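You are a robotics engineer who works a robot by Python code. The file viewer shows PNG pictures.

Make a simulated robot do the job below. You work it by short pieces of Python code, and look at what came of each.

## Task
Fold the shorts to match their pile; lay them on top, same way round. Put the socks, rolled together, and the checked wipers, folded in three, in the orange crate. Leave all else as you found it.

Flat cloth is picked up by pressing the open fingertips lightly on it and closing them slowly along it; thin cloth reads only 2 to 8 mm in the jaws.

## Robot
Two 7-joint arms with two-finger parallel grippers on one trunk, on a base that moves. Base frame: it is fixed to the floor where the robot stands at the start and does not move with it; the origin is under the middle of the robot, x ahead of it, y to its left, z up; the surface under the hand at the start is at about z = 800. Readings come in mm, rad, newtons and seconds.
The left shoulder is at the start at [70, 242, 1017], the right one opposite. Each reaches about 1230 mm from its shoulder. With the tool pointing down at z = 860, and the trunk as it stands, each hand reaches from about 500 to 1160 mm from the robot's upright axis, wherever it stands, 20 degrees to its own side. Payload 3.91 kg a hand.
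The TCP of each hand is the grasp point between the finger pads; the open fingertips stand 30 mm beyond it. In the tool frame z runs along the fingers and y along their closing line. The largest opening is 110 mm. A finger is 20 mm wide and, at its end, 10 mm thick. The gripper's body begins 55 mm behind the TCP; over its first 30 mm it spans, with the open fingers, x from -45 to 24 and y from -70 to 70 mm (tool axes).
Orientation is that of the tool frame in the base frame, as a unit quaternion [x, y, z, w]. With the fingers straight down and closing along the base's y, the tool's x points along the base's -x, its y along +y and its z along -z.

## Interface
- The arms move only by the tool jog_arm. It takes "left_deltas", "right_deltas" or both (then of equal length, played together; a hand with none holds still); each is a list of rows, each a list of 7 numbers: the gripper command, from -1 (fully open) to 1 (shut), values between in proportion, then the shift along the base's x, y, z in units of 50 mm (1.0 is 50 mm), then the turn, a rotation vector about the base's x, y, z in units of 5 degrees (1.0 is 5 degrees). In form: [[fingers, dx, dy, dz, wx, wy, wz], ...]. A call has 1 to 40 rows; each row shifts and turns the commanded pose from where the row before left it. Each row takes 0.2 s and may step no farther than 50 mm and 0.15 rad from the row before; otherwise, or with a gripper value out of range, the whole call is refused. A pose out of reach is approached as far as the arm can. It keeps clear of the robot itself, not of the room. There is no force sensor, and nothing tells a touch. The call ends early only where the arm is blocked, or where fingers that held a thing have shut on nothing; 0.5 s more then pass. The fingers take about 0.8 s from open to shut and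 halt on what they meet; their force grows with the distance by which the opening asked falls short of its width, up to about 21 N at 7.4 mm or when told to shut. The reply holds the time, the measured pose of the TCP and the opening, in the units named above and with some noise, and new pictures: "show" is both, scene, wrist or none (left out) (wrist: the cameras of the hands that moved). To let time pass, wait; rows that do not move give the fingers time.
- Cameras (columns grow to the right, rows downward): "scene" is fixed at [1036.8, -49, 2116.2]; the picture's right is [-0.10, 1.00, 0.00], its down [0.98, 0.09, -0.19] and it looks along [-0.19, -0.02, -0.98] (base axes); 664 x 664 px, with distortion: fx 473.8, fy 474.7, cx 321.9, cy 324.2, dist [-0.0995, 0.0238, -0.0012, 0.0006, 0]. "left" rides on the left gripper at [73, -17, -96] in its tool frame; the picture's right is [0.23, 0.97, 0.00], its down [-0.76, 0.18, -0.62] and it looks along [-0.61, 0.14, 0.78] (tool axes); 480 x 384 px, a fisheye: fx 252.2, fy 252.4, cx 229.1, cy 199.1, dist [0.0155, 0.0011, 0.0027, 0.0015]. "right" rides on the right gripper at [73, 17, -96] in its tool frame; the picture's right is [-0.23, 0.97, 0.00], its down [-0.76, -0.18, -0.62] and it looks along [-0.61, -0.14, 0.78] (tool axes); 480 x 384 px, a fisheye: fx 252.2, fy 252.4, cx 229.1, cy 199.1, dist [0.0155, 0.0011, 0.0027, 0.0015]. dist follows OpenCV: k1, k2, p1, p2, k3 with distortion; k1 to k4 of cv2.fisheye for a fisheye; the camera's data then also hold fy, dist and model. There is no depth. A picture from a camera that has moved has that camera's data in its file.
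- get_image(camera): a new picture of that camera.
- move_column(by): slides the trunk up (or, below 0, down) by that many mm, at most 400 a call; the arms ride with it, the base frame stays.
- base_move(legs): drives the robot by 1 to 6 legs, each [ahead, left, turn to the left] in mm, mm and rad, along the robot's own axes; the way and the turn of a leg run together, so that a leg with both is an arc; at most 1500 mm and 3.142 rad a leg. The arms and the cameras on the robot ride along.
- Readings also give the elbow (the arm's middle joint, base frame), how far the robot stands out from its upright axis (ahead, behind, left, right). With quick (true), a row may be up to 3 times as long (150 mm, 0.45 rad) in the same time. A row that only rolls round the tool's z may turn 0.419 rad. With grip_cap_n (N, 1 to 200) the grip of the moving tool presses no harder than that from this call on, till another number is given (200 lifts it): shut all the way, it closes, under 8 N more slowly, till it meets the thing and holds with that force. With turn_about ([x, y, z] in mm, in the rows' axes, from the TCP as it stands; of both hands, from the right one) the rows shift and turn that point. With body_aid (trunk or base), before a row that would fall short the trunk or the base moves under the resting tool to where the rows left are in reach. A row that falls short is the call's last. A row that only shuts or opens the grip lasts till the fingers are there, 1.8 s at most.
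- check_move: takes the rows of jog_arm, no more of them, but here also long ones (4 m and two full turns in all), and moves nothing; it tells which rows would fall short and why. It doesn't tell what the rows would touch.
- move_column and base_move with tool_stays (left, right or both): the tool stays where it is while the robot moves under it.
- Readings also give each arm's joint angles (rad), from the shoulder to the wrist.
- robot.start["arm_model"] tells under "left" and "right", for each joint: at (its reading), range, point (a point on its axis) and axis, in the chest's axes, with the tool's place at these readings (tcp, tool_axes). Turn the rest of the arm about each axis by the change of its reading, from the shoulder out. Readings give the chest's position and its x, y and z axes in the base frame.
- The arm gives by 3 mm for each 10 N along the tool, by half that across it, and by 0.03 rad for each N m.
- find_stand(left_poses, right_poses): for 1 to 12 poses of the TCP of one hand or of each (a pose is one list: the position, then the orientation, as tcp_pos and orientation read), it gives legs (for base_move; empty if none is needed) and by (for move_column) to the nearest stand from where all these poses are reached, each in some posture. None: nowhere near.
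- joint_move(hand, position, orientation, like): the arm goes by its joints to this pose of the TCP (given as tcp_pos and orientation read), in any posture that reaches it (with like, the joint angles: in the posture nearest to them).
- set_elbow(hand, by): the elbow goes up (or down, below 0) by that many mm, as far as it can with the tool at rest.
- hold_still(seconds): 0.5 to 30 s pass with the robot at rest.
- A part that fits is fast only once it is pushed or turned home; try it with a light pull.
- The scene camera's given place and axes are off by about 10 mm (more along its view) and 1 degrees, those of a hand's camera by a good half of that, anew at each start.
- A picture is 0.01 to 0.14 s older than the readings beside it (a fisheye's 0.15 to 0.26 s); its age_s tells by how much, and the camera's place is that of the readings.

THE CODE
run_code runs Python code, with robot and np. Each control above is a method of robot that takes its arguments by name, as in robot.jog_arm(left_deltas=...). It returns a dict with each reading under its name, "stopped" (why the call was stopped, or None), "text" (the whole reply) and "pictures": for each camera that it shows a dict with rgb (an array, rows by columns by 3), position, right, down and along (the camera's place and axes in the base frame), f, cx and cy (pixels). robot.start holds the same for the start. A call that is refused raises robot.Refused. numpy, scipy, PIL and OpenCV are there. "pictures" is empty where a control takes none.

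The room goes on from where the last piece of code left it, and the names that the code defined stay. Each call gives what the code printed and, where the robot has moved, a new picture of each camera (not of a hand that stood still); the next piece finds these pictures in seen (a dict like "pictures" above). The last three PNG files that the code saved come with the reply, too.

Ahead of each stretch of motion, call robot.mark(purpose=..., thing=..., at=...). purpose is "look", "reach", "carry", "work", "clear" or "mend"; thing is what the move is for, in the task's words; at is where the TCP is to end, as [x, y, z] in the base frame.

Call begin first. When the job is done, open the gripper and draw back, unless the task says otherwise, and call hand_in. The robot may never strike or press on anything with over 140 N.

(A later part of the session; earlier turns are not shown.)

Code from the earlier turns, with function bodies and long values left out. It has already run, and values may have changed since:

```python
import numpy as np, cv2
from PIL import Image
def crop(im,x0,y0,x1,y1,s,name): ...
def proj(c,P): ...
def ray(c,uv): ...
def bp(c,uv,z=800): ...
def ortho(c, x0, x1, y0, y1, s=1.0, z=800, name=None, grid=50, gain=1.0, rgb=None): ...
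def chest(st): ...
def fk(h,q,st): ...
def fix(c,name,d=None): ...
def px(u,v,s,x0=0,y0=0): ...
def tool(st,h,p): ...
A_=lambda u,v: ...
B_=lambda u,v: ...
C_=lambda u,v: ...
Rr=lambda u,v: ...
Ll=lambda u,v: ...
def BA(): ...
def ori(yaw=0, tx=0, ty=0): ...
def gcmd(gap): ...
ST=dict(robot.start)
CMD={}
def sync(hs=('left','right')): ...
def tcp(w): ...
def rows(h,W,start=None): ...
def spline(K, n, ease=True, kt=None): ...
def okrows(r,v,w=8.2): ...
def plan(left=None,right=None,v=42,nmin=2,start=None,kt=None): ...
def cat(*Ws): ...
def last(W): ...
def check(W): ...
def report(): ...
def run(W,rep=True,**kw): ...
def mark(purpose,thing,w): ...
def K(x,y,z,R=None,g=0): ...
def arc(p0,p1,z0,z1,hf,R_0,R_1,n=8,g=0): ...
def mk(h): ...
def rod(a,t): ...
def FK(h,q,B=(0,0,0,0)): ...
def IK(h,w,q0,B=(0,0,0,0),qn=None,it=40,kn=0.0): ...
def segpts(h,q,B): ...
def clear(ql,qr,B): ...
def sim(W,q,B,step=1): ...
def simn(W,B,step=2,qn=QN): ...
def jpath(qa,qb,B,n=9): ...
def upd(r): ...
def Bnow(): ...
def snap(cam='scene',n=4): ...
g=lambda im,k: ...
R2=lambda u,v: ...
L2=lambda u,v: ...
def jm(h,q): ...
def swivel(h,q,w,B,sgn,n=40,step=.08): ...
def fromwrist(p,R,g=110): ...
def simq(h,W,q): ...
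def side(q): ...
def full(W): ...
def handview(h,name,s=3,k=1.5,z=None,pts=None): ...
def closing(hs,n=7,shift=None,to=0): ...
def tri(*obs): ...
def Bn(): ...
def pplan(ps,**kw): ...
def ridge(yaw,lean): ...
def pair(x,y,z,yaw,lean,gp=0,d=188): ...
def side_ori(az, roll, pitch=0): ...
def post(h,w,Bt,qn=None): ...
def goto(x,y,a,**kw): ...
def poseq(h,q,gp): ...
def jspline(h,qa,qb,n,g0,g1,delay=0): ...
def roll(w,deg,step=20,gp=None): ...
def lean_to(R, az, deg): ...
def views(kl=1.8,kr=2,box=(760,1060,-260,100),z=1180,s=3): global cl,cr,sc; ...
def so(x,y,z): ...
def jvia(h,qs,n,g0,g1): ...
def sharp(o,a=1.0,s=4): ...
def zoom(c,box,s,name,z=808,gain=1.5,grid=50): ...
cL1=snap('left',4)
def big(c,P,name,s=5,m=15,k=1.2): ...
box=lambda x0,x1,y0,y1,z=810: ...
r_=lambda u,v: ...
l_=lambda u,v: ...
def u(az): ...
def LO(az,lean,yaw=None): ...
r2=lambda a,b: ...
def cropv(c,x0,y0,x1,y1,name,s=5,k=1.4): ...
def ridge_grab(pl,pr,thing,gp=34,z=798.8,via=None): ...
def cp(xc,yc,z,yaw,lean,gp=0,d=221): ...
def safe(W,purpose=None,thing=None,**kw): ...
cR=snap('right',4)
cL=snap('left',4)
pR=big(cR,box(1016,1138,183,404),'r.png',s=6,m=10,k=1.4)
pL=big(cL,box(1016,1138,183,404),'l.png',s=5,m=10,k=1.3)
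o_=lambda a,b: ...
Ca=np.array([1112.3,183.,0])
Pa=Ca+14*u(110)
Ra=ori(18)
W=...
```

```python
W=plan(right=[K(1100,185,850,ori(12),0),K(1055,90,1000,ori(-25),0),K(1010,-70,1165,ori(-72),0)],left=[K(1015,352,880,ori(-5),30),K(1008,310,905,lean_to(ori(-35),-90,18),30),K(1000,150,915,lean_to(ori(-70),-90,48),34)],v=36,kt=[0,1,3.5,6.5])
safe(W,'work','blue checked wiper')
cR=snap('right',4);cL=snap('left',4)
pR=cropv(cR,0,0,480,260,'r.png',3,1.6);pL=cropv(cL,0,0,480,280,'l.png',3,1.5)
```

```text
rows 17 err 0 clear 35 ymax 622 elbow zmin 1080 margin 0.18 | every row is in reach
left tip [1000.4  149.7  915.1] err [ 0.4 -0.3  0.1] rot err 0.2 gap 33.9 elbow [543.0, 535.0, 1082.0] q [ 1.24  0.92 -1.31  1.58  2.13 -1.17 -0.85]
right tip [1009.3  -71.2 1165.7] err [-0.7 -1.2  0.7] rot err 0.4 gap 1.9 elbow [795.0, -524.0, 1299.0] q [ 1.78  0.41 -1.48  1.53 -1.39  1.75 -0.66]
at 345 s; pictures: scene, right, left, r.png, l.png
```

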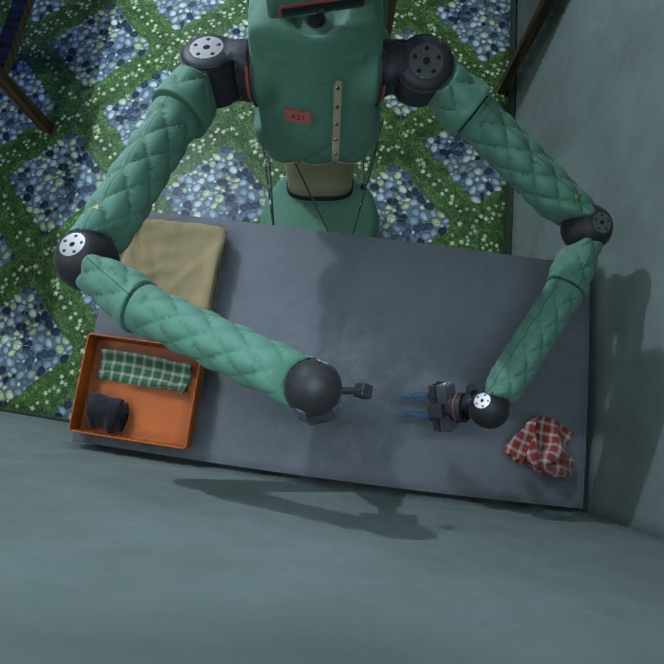

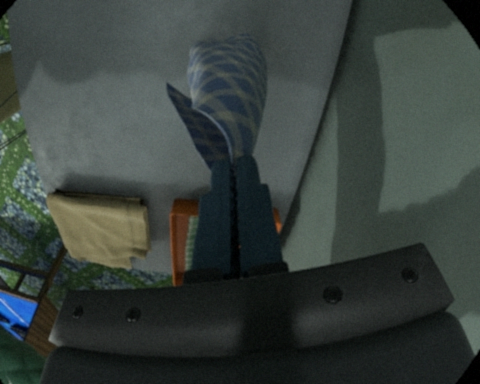

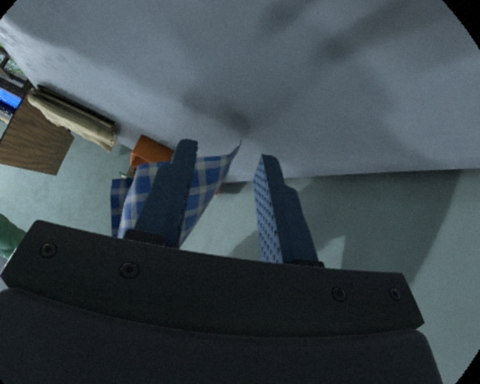

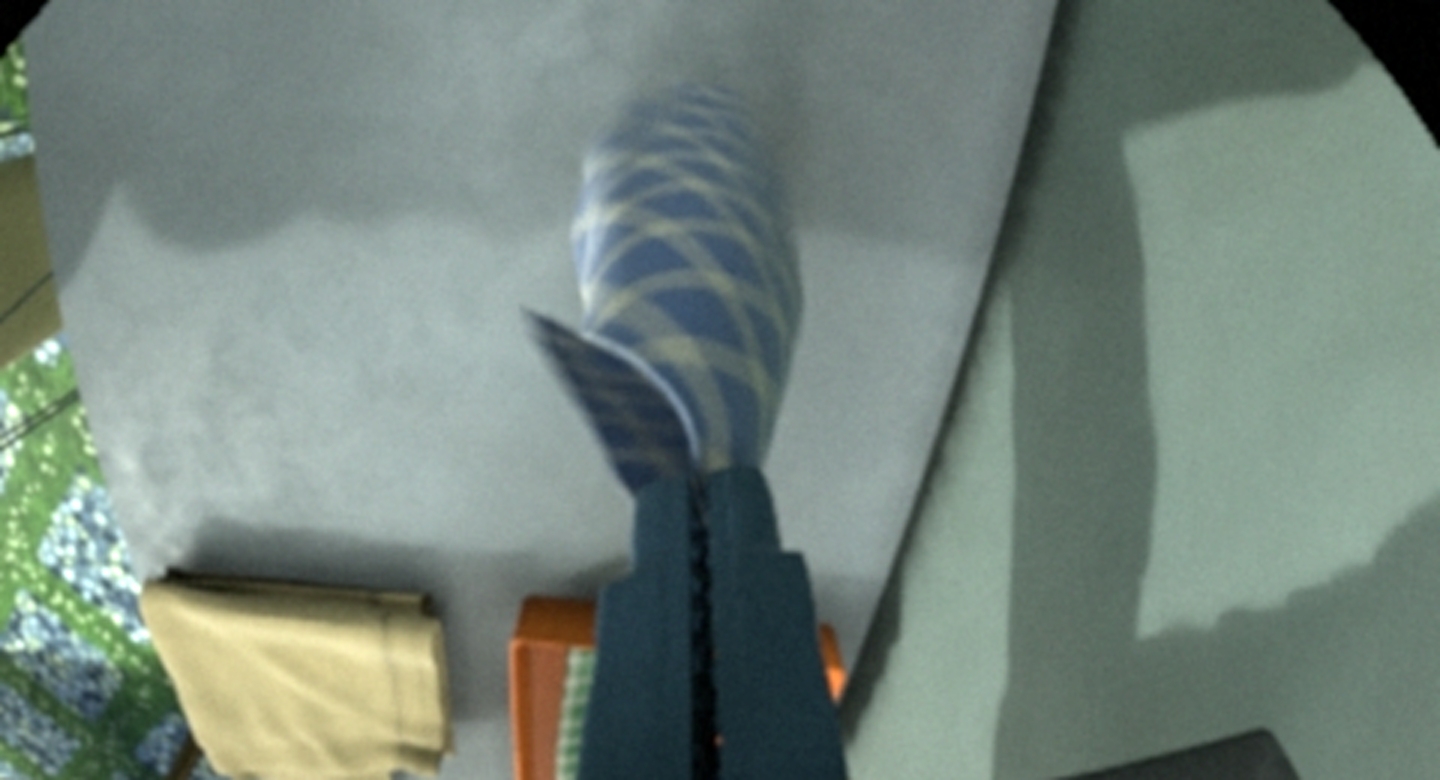

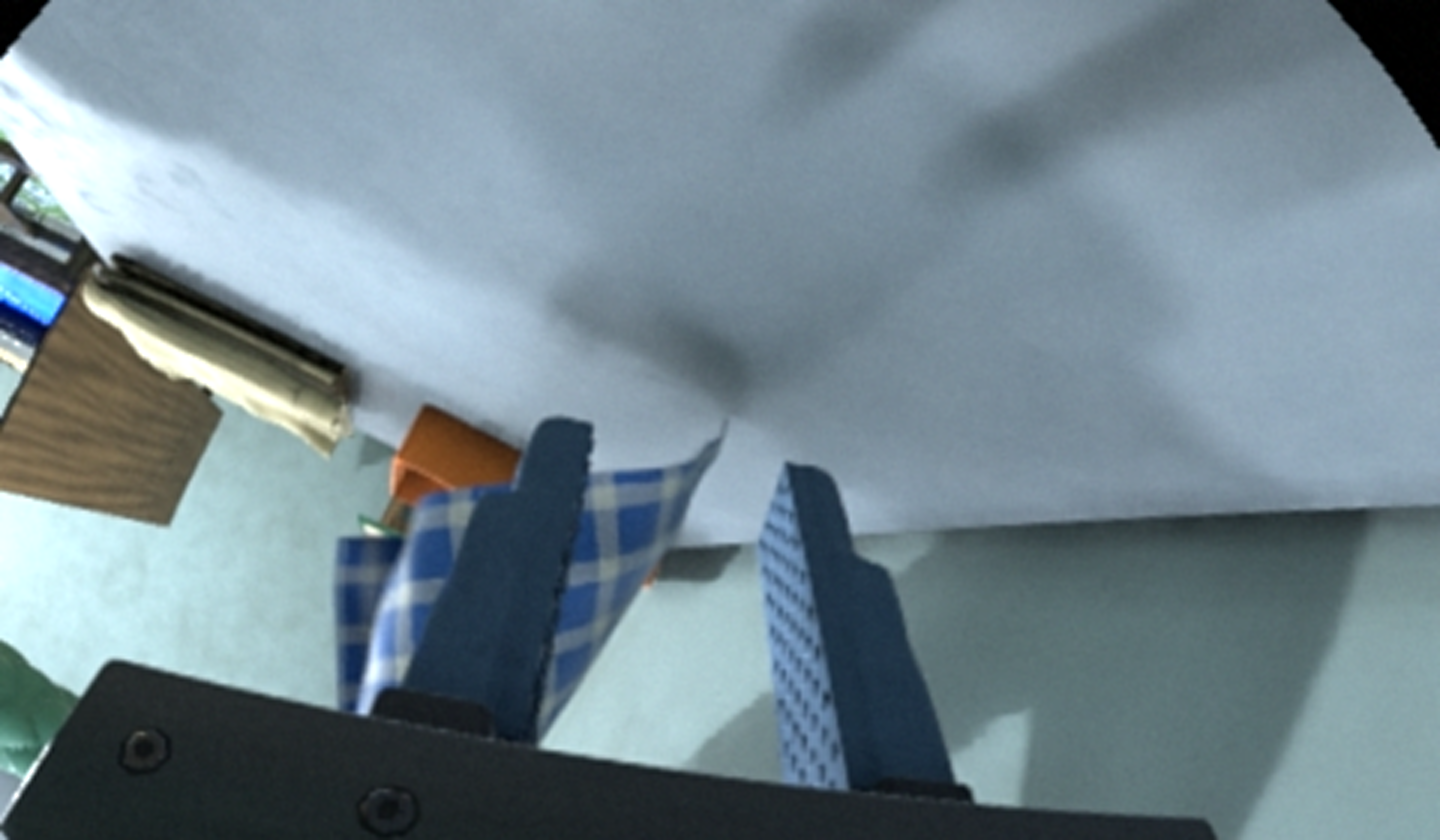

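```python
import time
time.sleep(3)
cR=snap('right',3);cL=snap('left',3)
pR=cropv(cR,140,10,310,190,'r.png',6,2.0);pL=cropv(cL,80,110,290,270,'l.png',6,1.6)
```

```text
at 349 s; pictures: r.png, l.png
```

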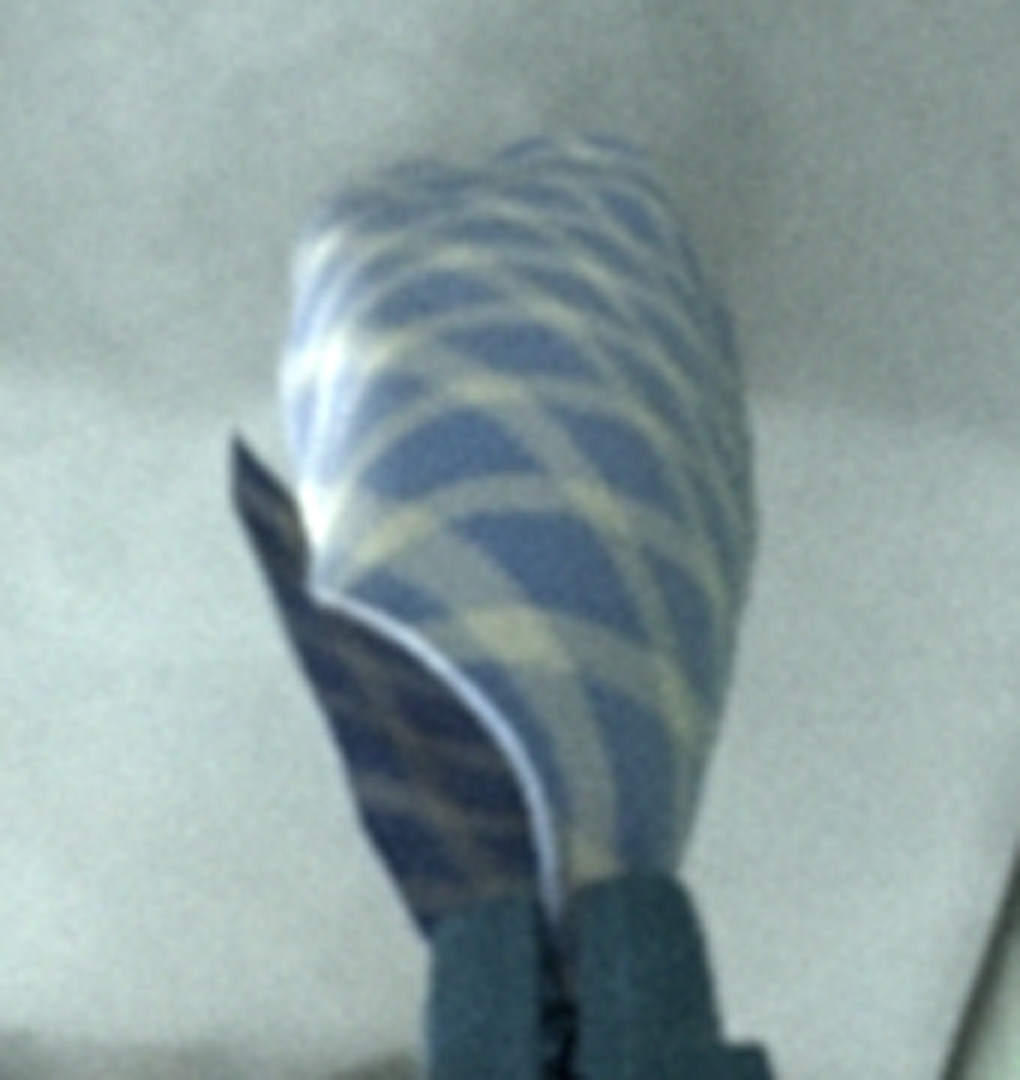

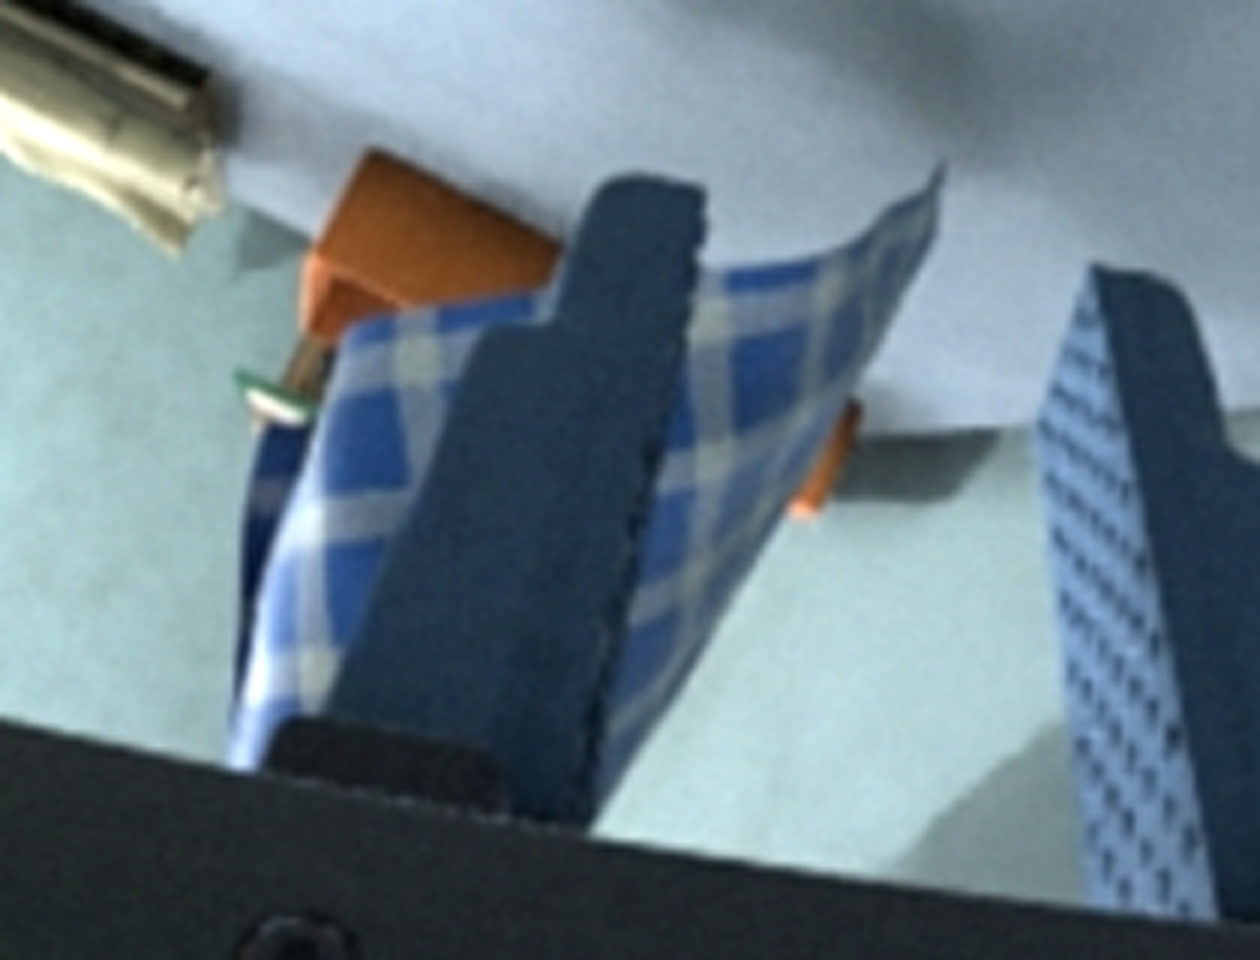

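```python
for k in range(3):
    a=snap('right',1);b=snap('left',1)
    im=np.hstack([cv2.resize(np.clip(a['rgb'][20:180,150:290]*2.0,0,255).astype(np.uint8),None,fx=4,fy=4,interpolation=cv2.INTER_CUBIC),cv2.resize(np.clip(b['rgb'][110:270,90:260]*1.6,0,255).astype(np.uint8),None,fx=4,fy=4,interpolation=cv2.INTER_CUBIC)])
    if k in(0,2): Image.fromarray(im).save('k%d.png'%k)
print(tri(r_(237,432),l_(265,425)),tri(r_(237,432),l_(275,425)))
print('bottom',bp(cL,px(945,160,*pL),815))
```

```text
(array([940.8, -75.2, 941.7]), [0.5, 0.5]) (array([941.8, -75.4, 940.9]), [0.6, 0.6])
bottom [[1056.73  -53.56  815.  ]]
at 351 s; pictures: k0.png, k2.png
```

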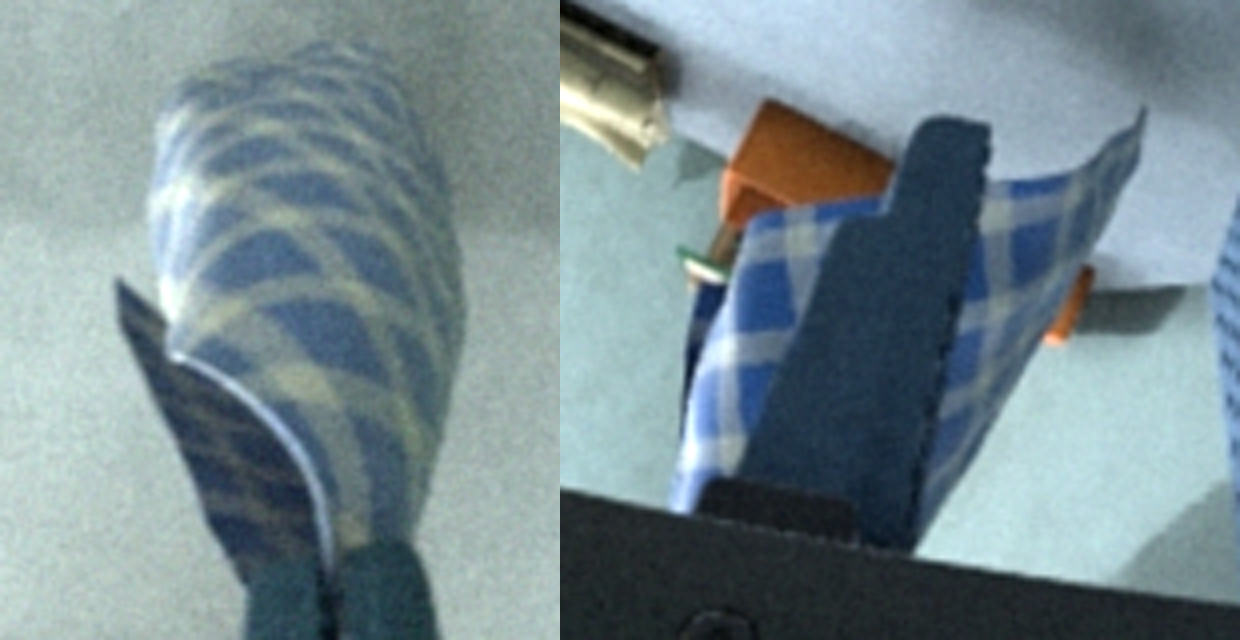

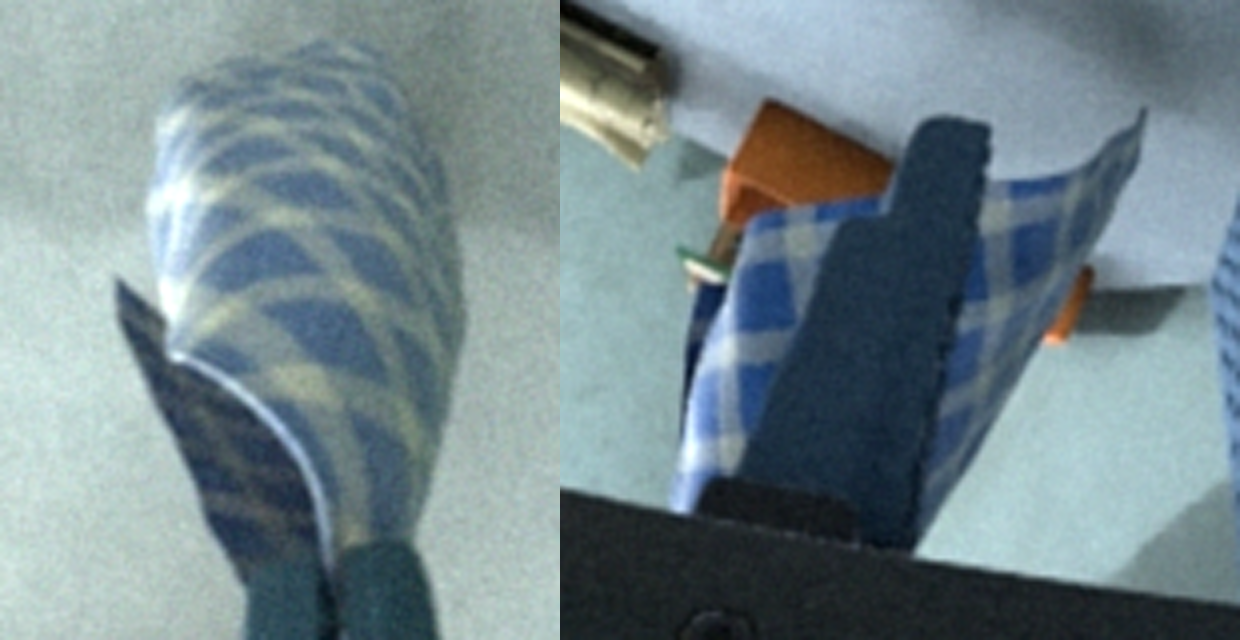

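```python
RLp=lean_to(ori(-95),-95,55)
W=plan(right=[K(1010,-70,1165,ori(-160),0)],left=[K(1008,70,950,RLp,30)],v=20,nmin=14)
safe(W,'reach','blue checked wiper');time.sleep(3)
cR=snap('right',3);cL=snap('left',3)
pR=cropv(cR,100,0,310,190,'r.png',5,2.0);pL=cropv(cL,120,50,340,270,'l.png',5,1.6)
```

```text
rows 14 err 0 clear 210 ymax 598 elbow zmin 1054 margin 0.26 | every row is in reach
left tip [1008.9   69.8  950.4] err [ 0.9 -0.2  0.4] rot err 0.3 gap 31.0 elbow [582.0, 498.0, 1059.0] q [ 1.21  0.82 -1.22  1.56  2.18 -1.2  -1.2 ]
right tip [1009.5  -70.5 1165.3] err [-0.5 -0.5  0.3] rot err 0.3 gap 1.9 elbow [790.0, -525.0, 1322.0] q [ 1.83  0.41 -1.56  1.52 -1.34  1.7   0.87]
at 357 s; pictures: scene, right, left, r.png, l.png
```

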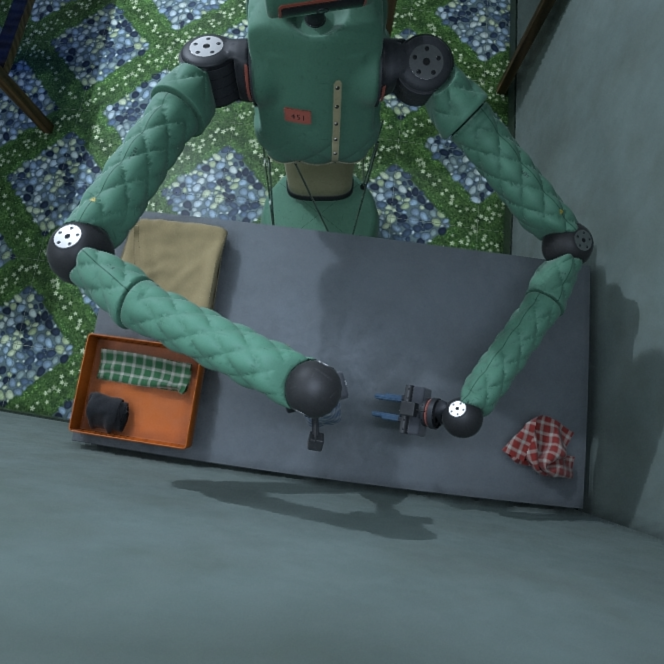

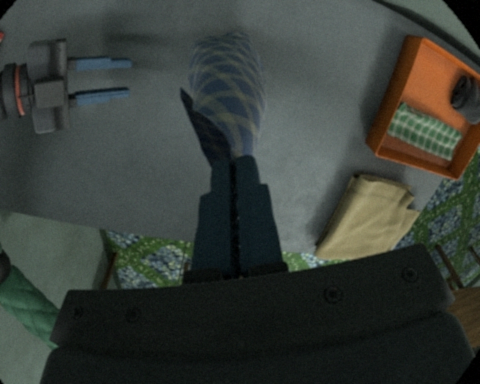

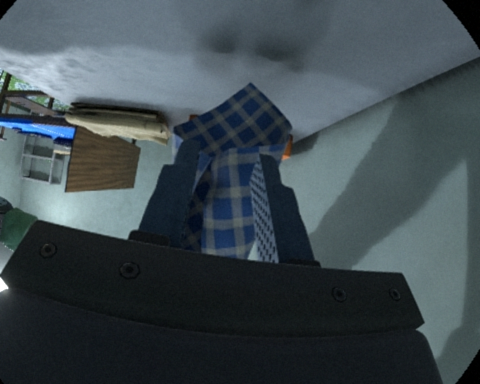

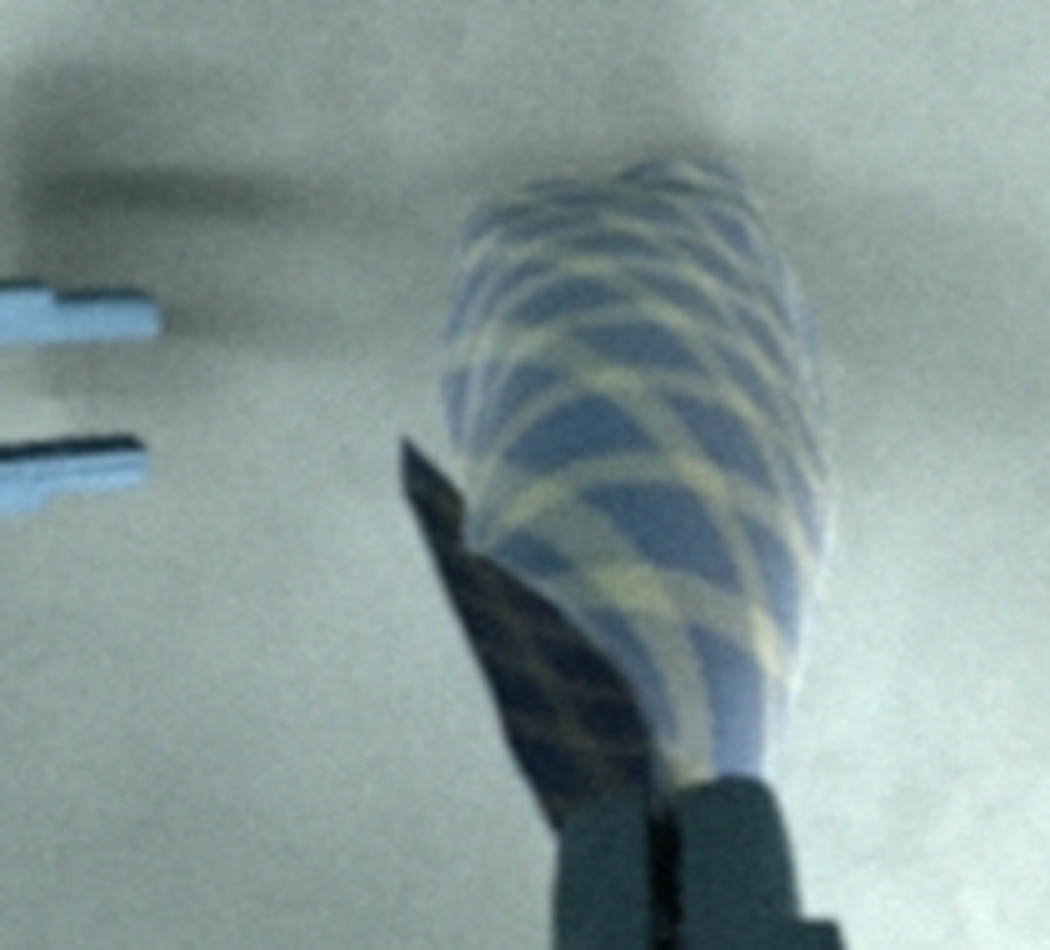

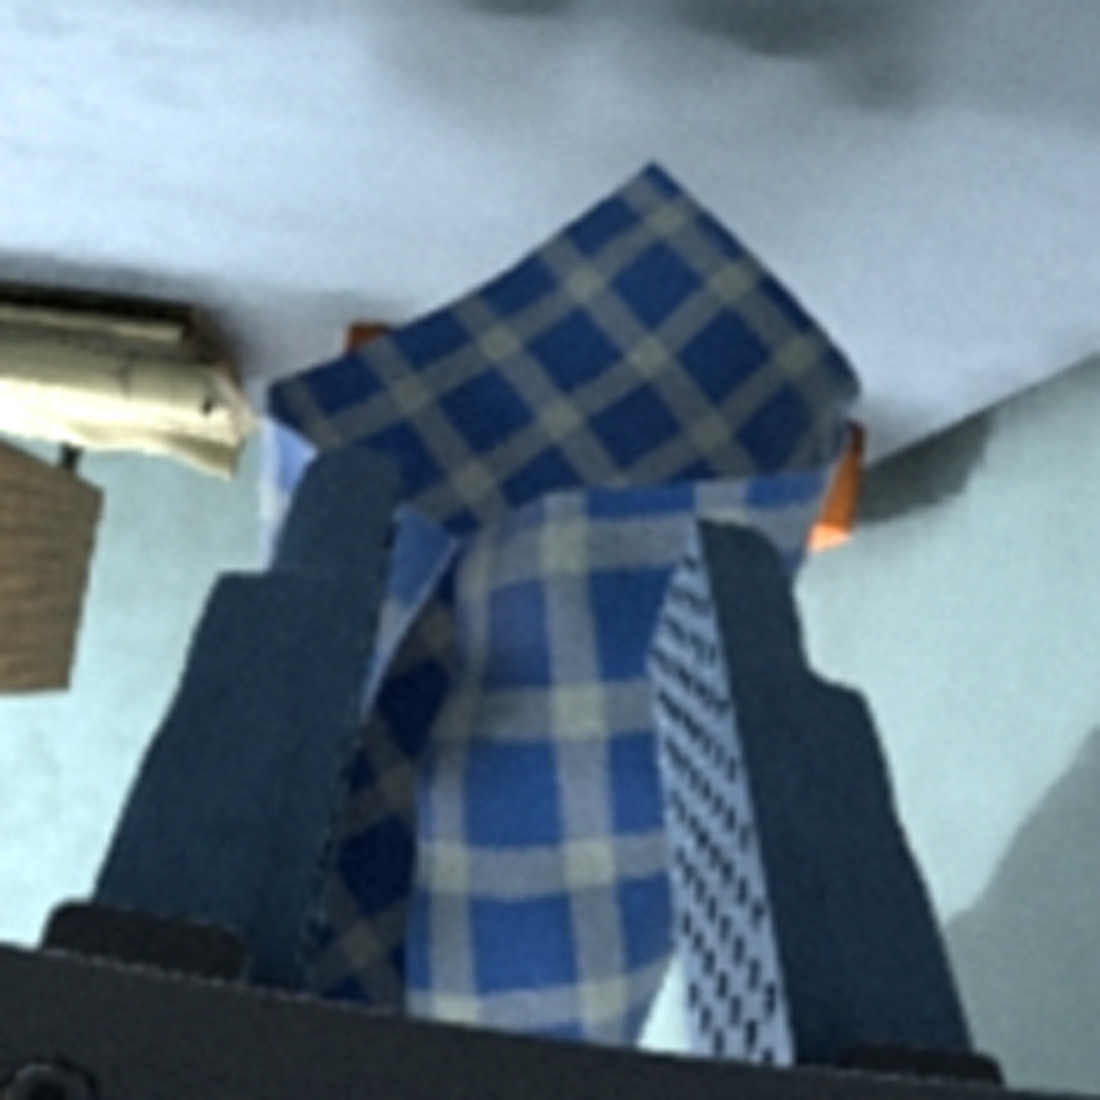

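```python
Pc=tri(r_(405,437),l_(462,538));print(Pc)
# second point of the lower edge (intersect left ray with right silhouette), and upper edge
for lp in [(400,507),(265,415),(370,705)]:
    d=ray(cL,px(*lp,*pL))[0];o=cL['position']
    print(lp,[( (o+d*t).round().tolist(),((proj(cR,o+d*t)-pR[1:]+.5)*pR[0]).round().ravel().tolist()) for t in (200,220,240,260,280)])
print('wrap',[(bp(cR,px(*a,*pR),z).round()) for a,z in (((443,380),930),((470,550),1080),((480,215),920))])
```

```text
(array([996.6,  -6.4, 940.5]), [0.1, 0.1])
(400, 507) [([987.0, 14.0, 939.0], [333.0, 465.0]), ([985.0, -6.0, 937.0], [404.0, 473.0]), ([983.0, -26.0, 935.0], [475.0, 483.0]), ([981.0, -46.0, 932.0], [545.0, 493.0]), ([979.0, -65.0, 930.0], [614.0, 505.0])]
(265, 415) [([964.0, 19.0, 929.0], [322.0, 530.0]), ([960.0, -0.0, 926.0], [388.0, 544.0]), ([956.0, -20.0, 922.0], [453.0, 558.0]), ([951.0, -39.0, 919.0], [517.0, 573.0]), ([947.0, -58.0, 916.0], [579.0, 588.0])]
(370, 705) [([988.0, 13.0, 971.0], [312.0, 494.0]), ([986.0, -7.0, 972.0], [387.0, 506.0]), ([984.0, -27.0, 973.0], [463.0, 520.0]), ([982.0, -47.0, 973.0], [540.0, 535.0]), ([981.0, -67.0, 974.0], [618.0, 550.0])]
wrap [array([[1011.,  -14.,  930.]]), array([[1013.,  -40., 1080.]]), array([[1058.,  -20.,  920.]])]
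at 357 s; pictures: none, as the robot has not moved
```

```python
tipb=Pc[0];RLp=lean_to(ori(-115),-115,55);T=tipb+19*u(-125)+[0,0,3]-5.5*u(-25)
W=plan(left=[K(*(T-45*u(-115)+[0,0,4]),RLp,26),K(*T,RLp,26)],v=14)
safe(W,'reach','blue checked wiper')
cR=snap('right',3);cL=snap('left',3)
pR=cropv(cR,100,0,310,190,'r.png',5,2.0);pL=cropv(cL,120,50,340,270,'l.png',5,1.6)
```

```text
rows 14 err 0 clear 150 ymax 561 elbow zmin 1042 margin 0.54 | every row is in reach
left tip [981.2 -19.  943.1] err [ 0.5  0.6 -0.4] rot err 0.2 gap 25.0 elbow [641.0, 435.0, 1049.0] q [ 1.23  0.65 -1.25  1.5   2.22 -1.4  -1.36]
right tip [1009.5  -70.6 1165.4] err [-0.5 -0.6  0.4] rot err 0.3 gap 1.9 elbow [790.0, -524.0, 1322.0] q [ 1.84  0.41 -1.56  1.52 -1.34  1.7   0.87]
at 361 s; pictures: scene, left, r.png, l.png
```

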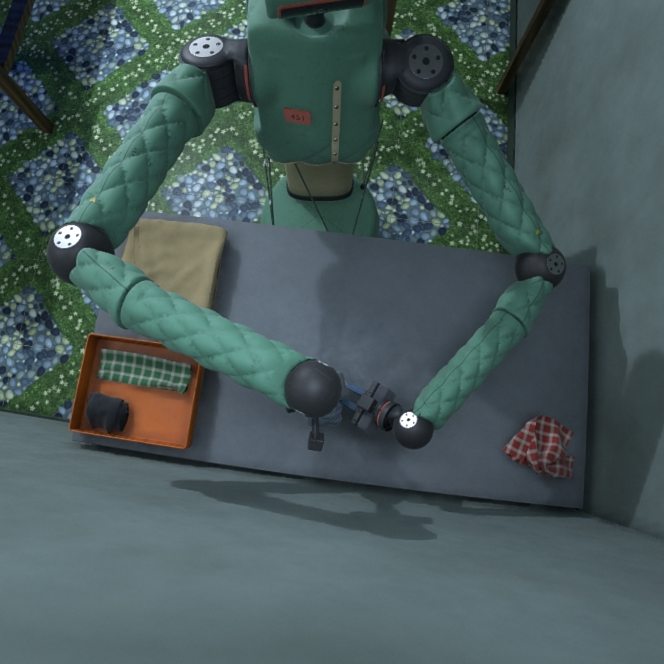

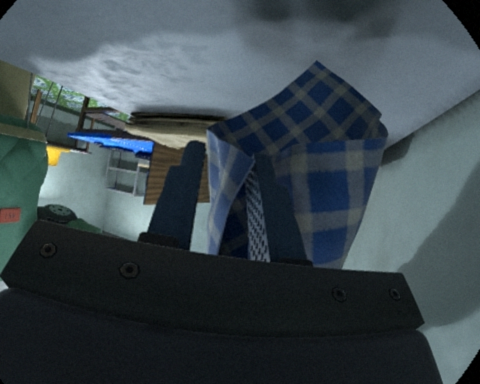

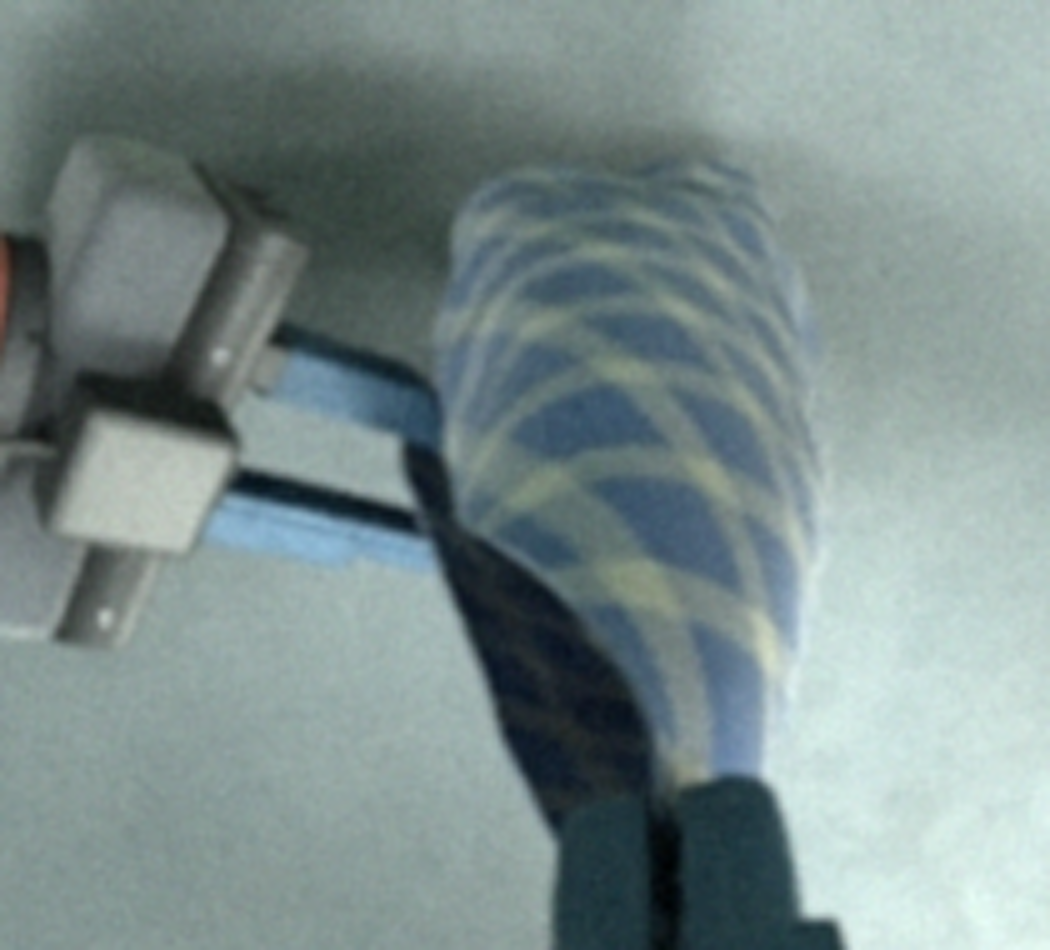

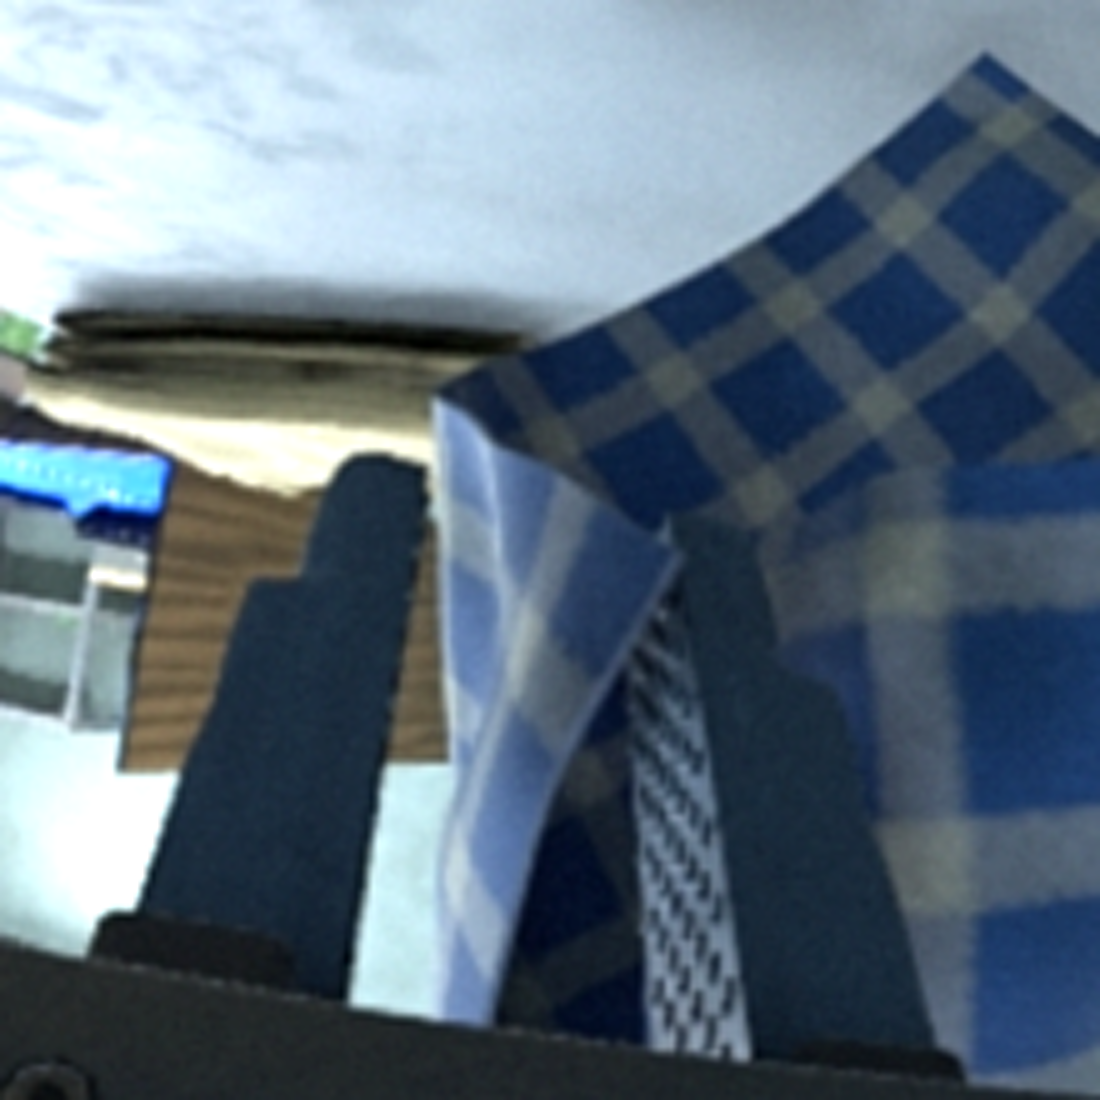

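```python
run(closing(['left'],4,shift={'left':5*u(-115)+[0,0,-3]}))
cL=snap('left',2);pL=cropv(cL,120,50,340,270,'l.png',5,1.6)
```

```text
left tip [979.3 -23.7 940.1] err [ 0.7  0.4 -0.4] rot err 0.5 gap 1.9 elbow [642.0, 434.0, 1046.0] q [ 1.22  0.65 -1.25  1.5   2.22 -1.4  -1.35]
right tip [1009.5  -70.6 1165.4] err [-0.5 -0.6  0.4] rot err 0.3 gap 1.9 elbow [790.0, -524.0, 1322.0] q [ 1.84  0.41 -1.56  1.52 -1.34  1.7   0.87]
at 363 s; pictures: scene, left, l.png
```

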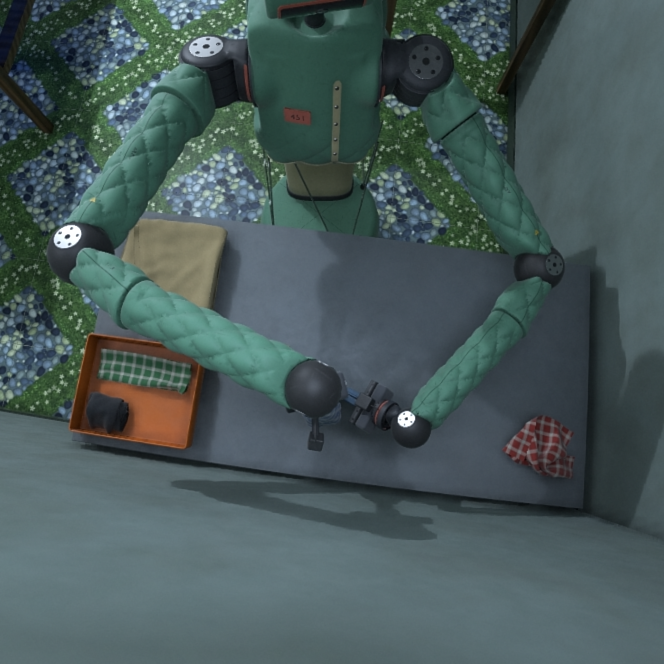

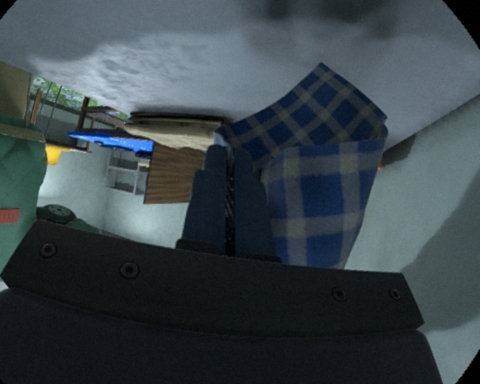

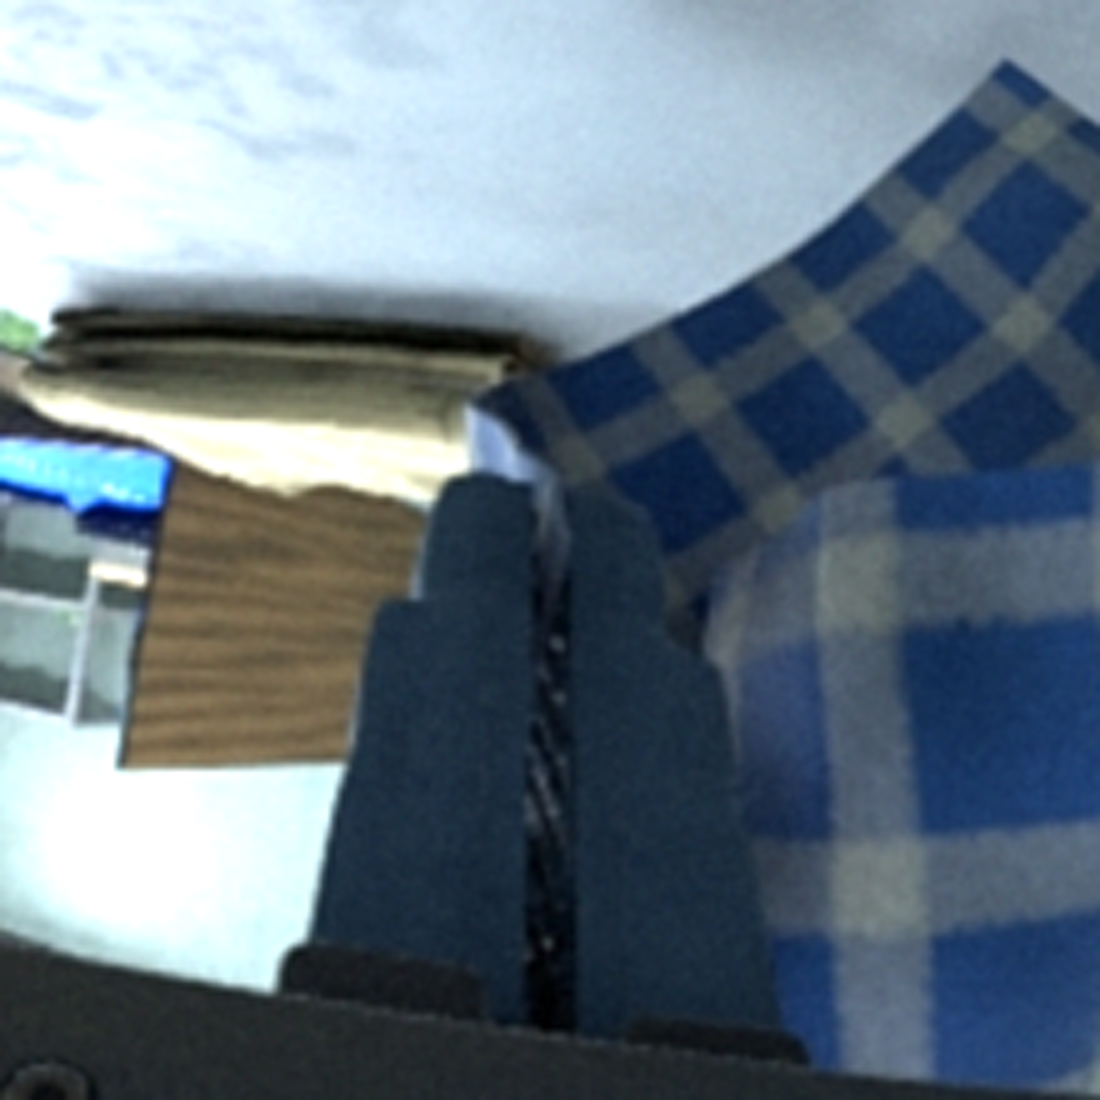

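```python
def two(mid,el,d,RL_,RR_,az=-90):
    e=np.cos(np.radians(el))*u(az)+[0,0,np.sin(np.radians(el))];mid=np.array(mid,float)
    return {'left':K(*(mid-e*d/2),RL_,0),'right':K(*(mid+e*d/2),RR_,0)}
ps=[two((1015,-58,1064),55,220,lean_to(ori(-108),-108,42),lean_to(ori(-185),80,10),-78),
    two((1050,-78,1082),27,219,lean_to(ori(-100),-100,25),lean_to(ori(-215),78,22),-88),
    two((1085,-95,1082),0,222,lean_to(ori(-93),-90,8),lean_to(ori(-245),75,33))]
W=pplan(ps,v=30)
print([round(np.linalg.norm(a[0]-b[0])) for a,b in zip(W['left'],W['right'])])
safe(W,'work','blue checked wiper');time.sleep(2)
cR=snap('right',2);cL=snap('left',2)
pR=cropv(cR,0,0,480,260,'r.png',3,1.6);pL=cropv(cL,0,0,480,280,'l.png',3,1.5)
```

```text
[230, 227, 224, 221, 218, 217, 217, 218, 218, 218, 219, 220, 222, 222]
rows 14 err 0 clear 146 ymax 512 elbow zmin 1044 margin 0.32 | every row is in reach
left tip [1086.1   16.1 1081.7] err [ 1.1  0.1 -0.3] rot err 0.2 gap 1.9 elbow [702.0, 377.0, 1241.0] q [ 1.67  0.52 -1.5   1.41  1.72 -1.6  -0.81]
right tip [1085.  -206.9 1081.9] err [-0.  -0.9 -0.1] rot err 0.2 gap 1.9 elbow [720.0, -705.0, 1225.0] q [ 1.66  0.78 -1.53  1.64 -1.3   1.12  2.04]
at 368 s; pictures: scene, right, left, r.png, l.png
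```

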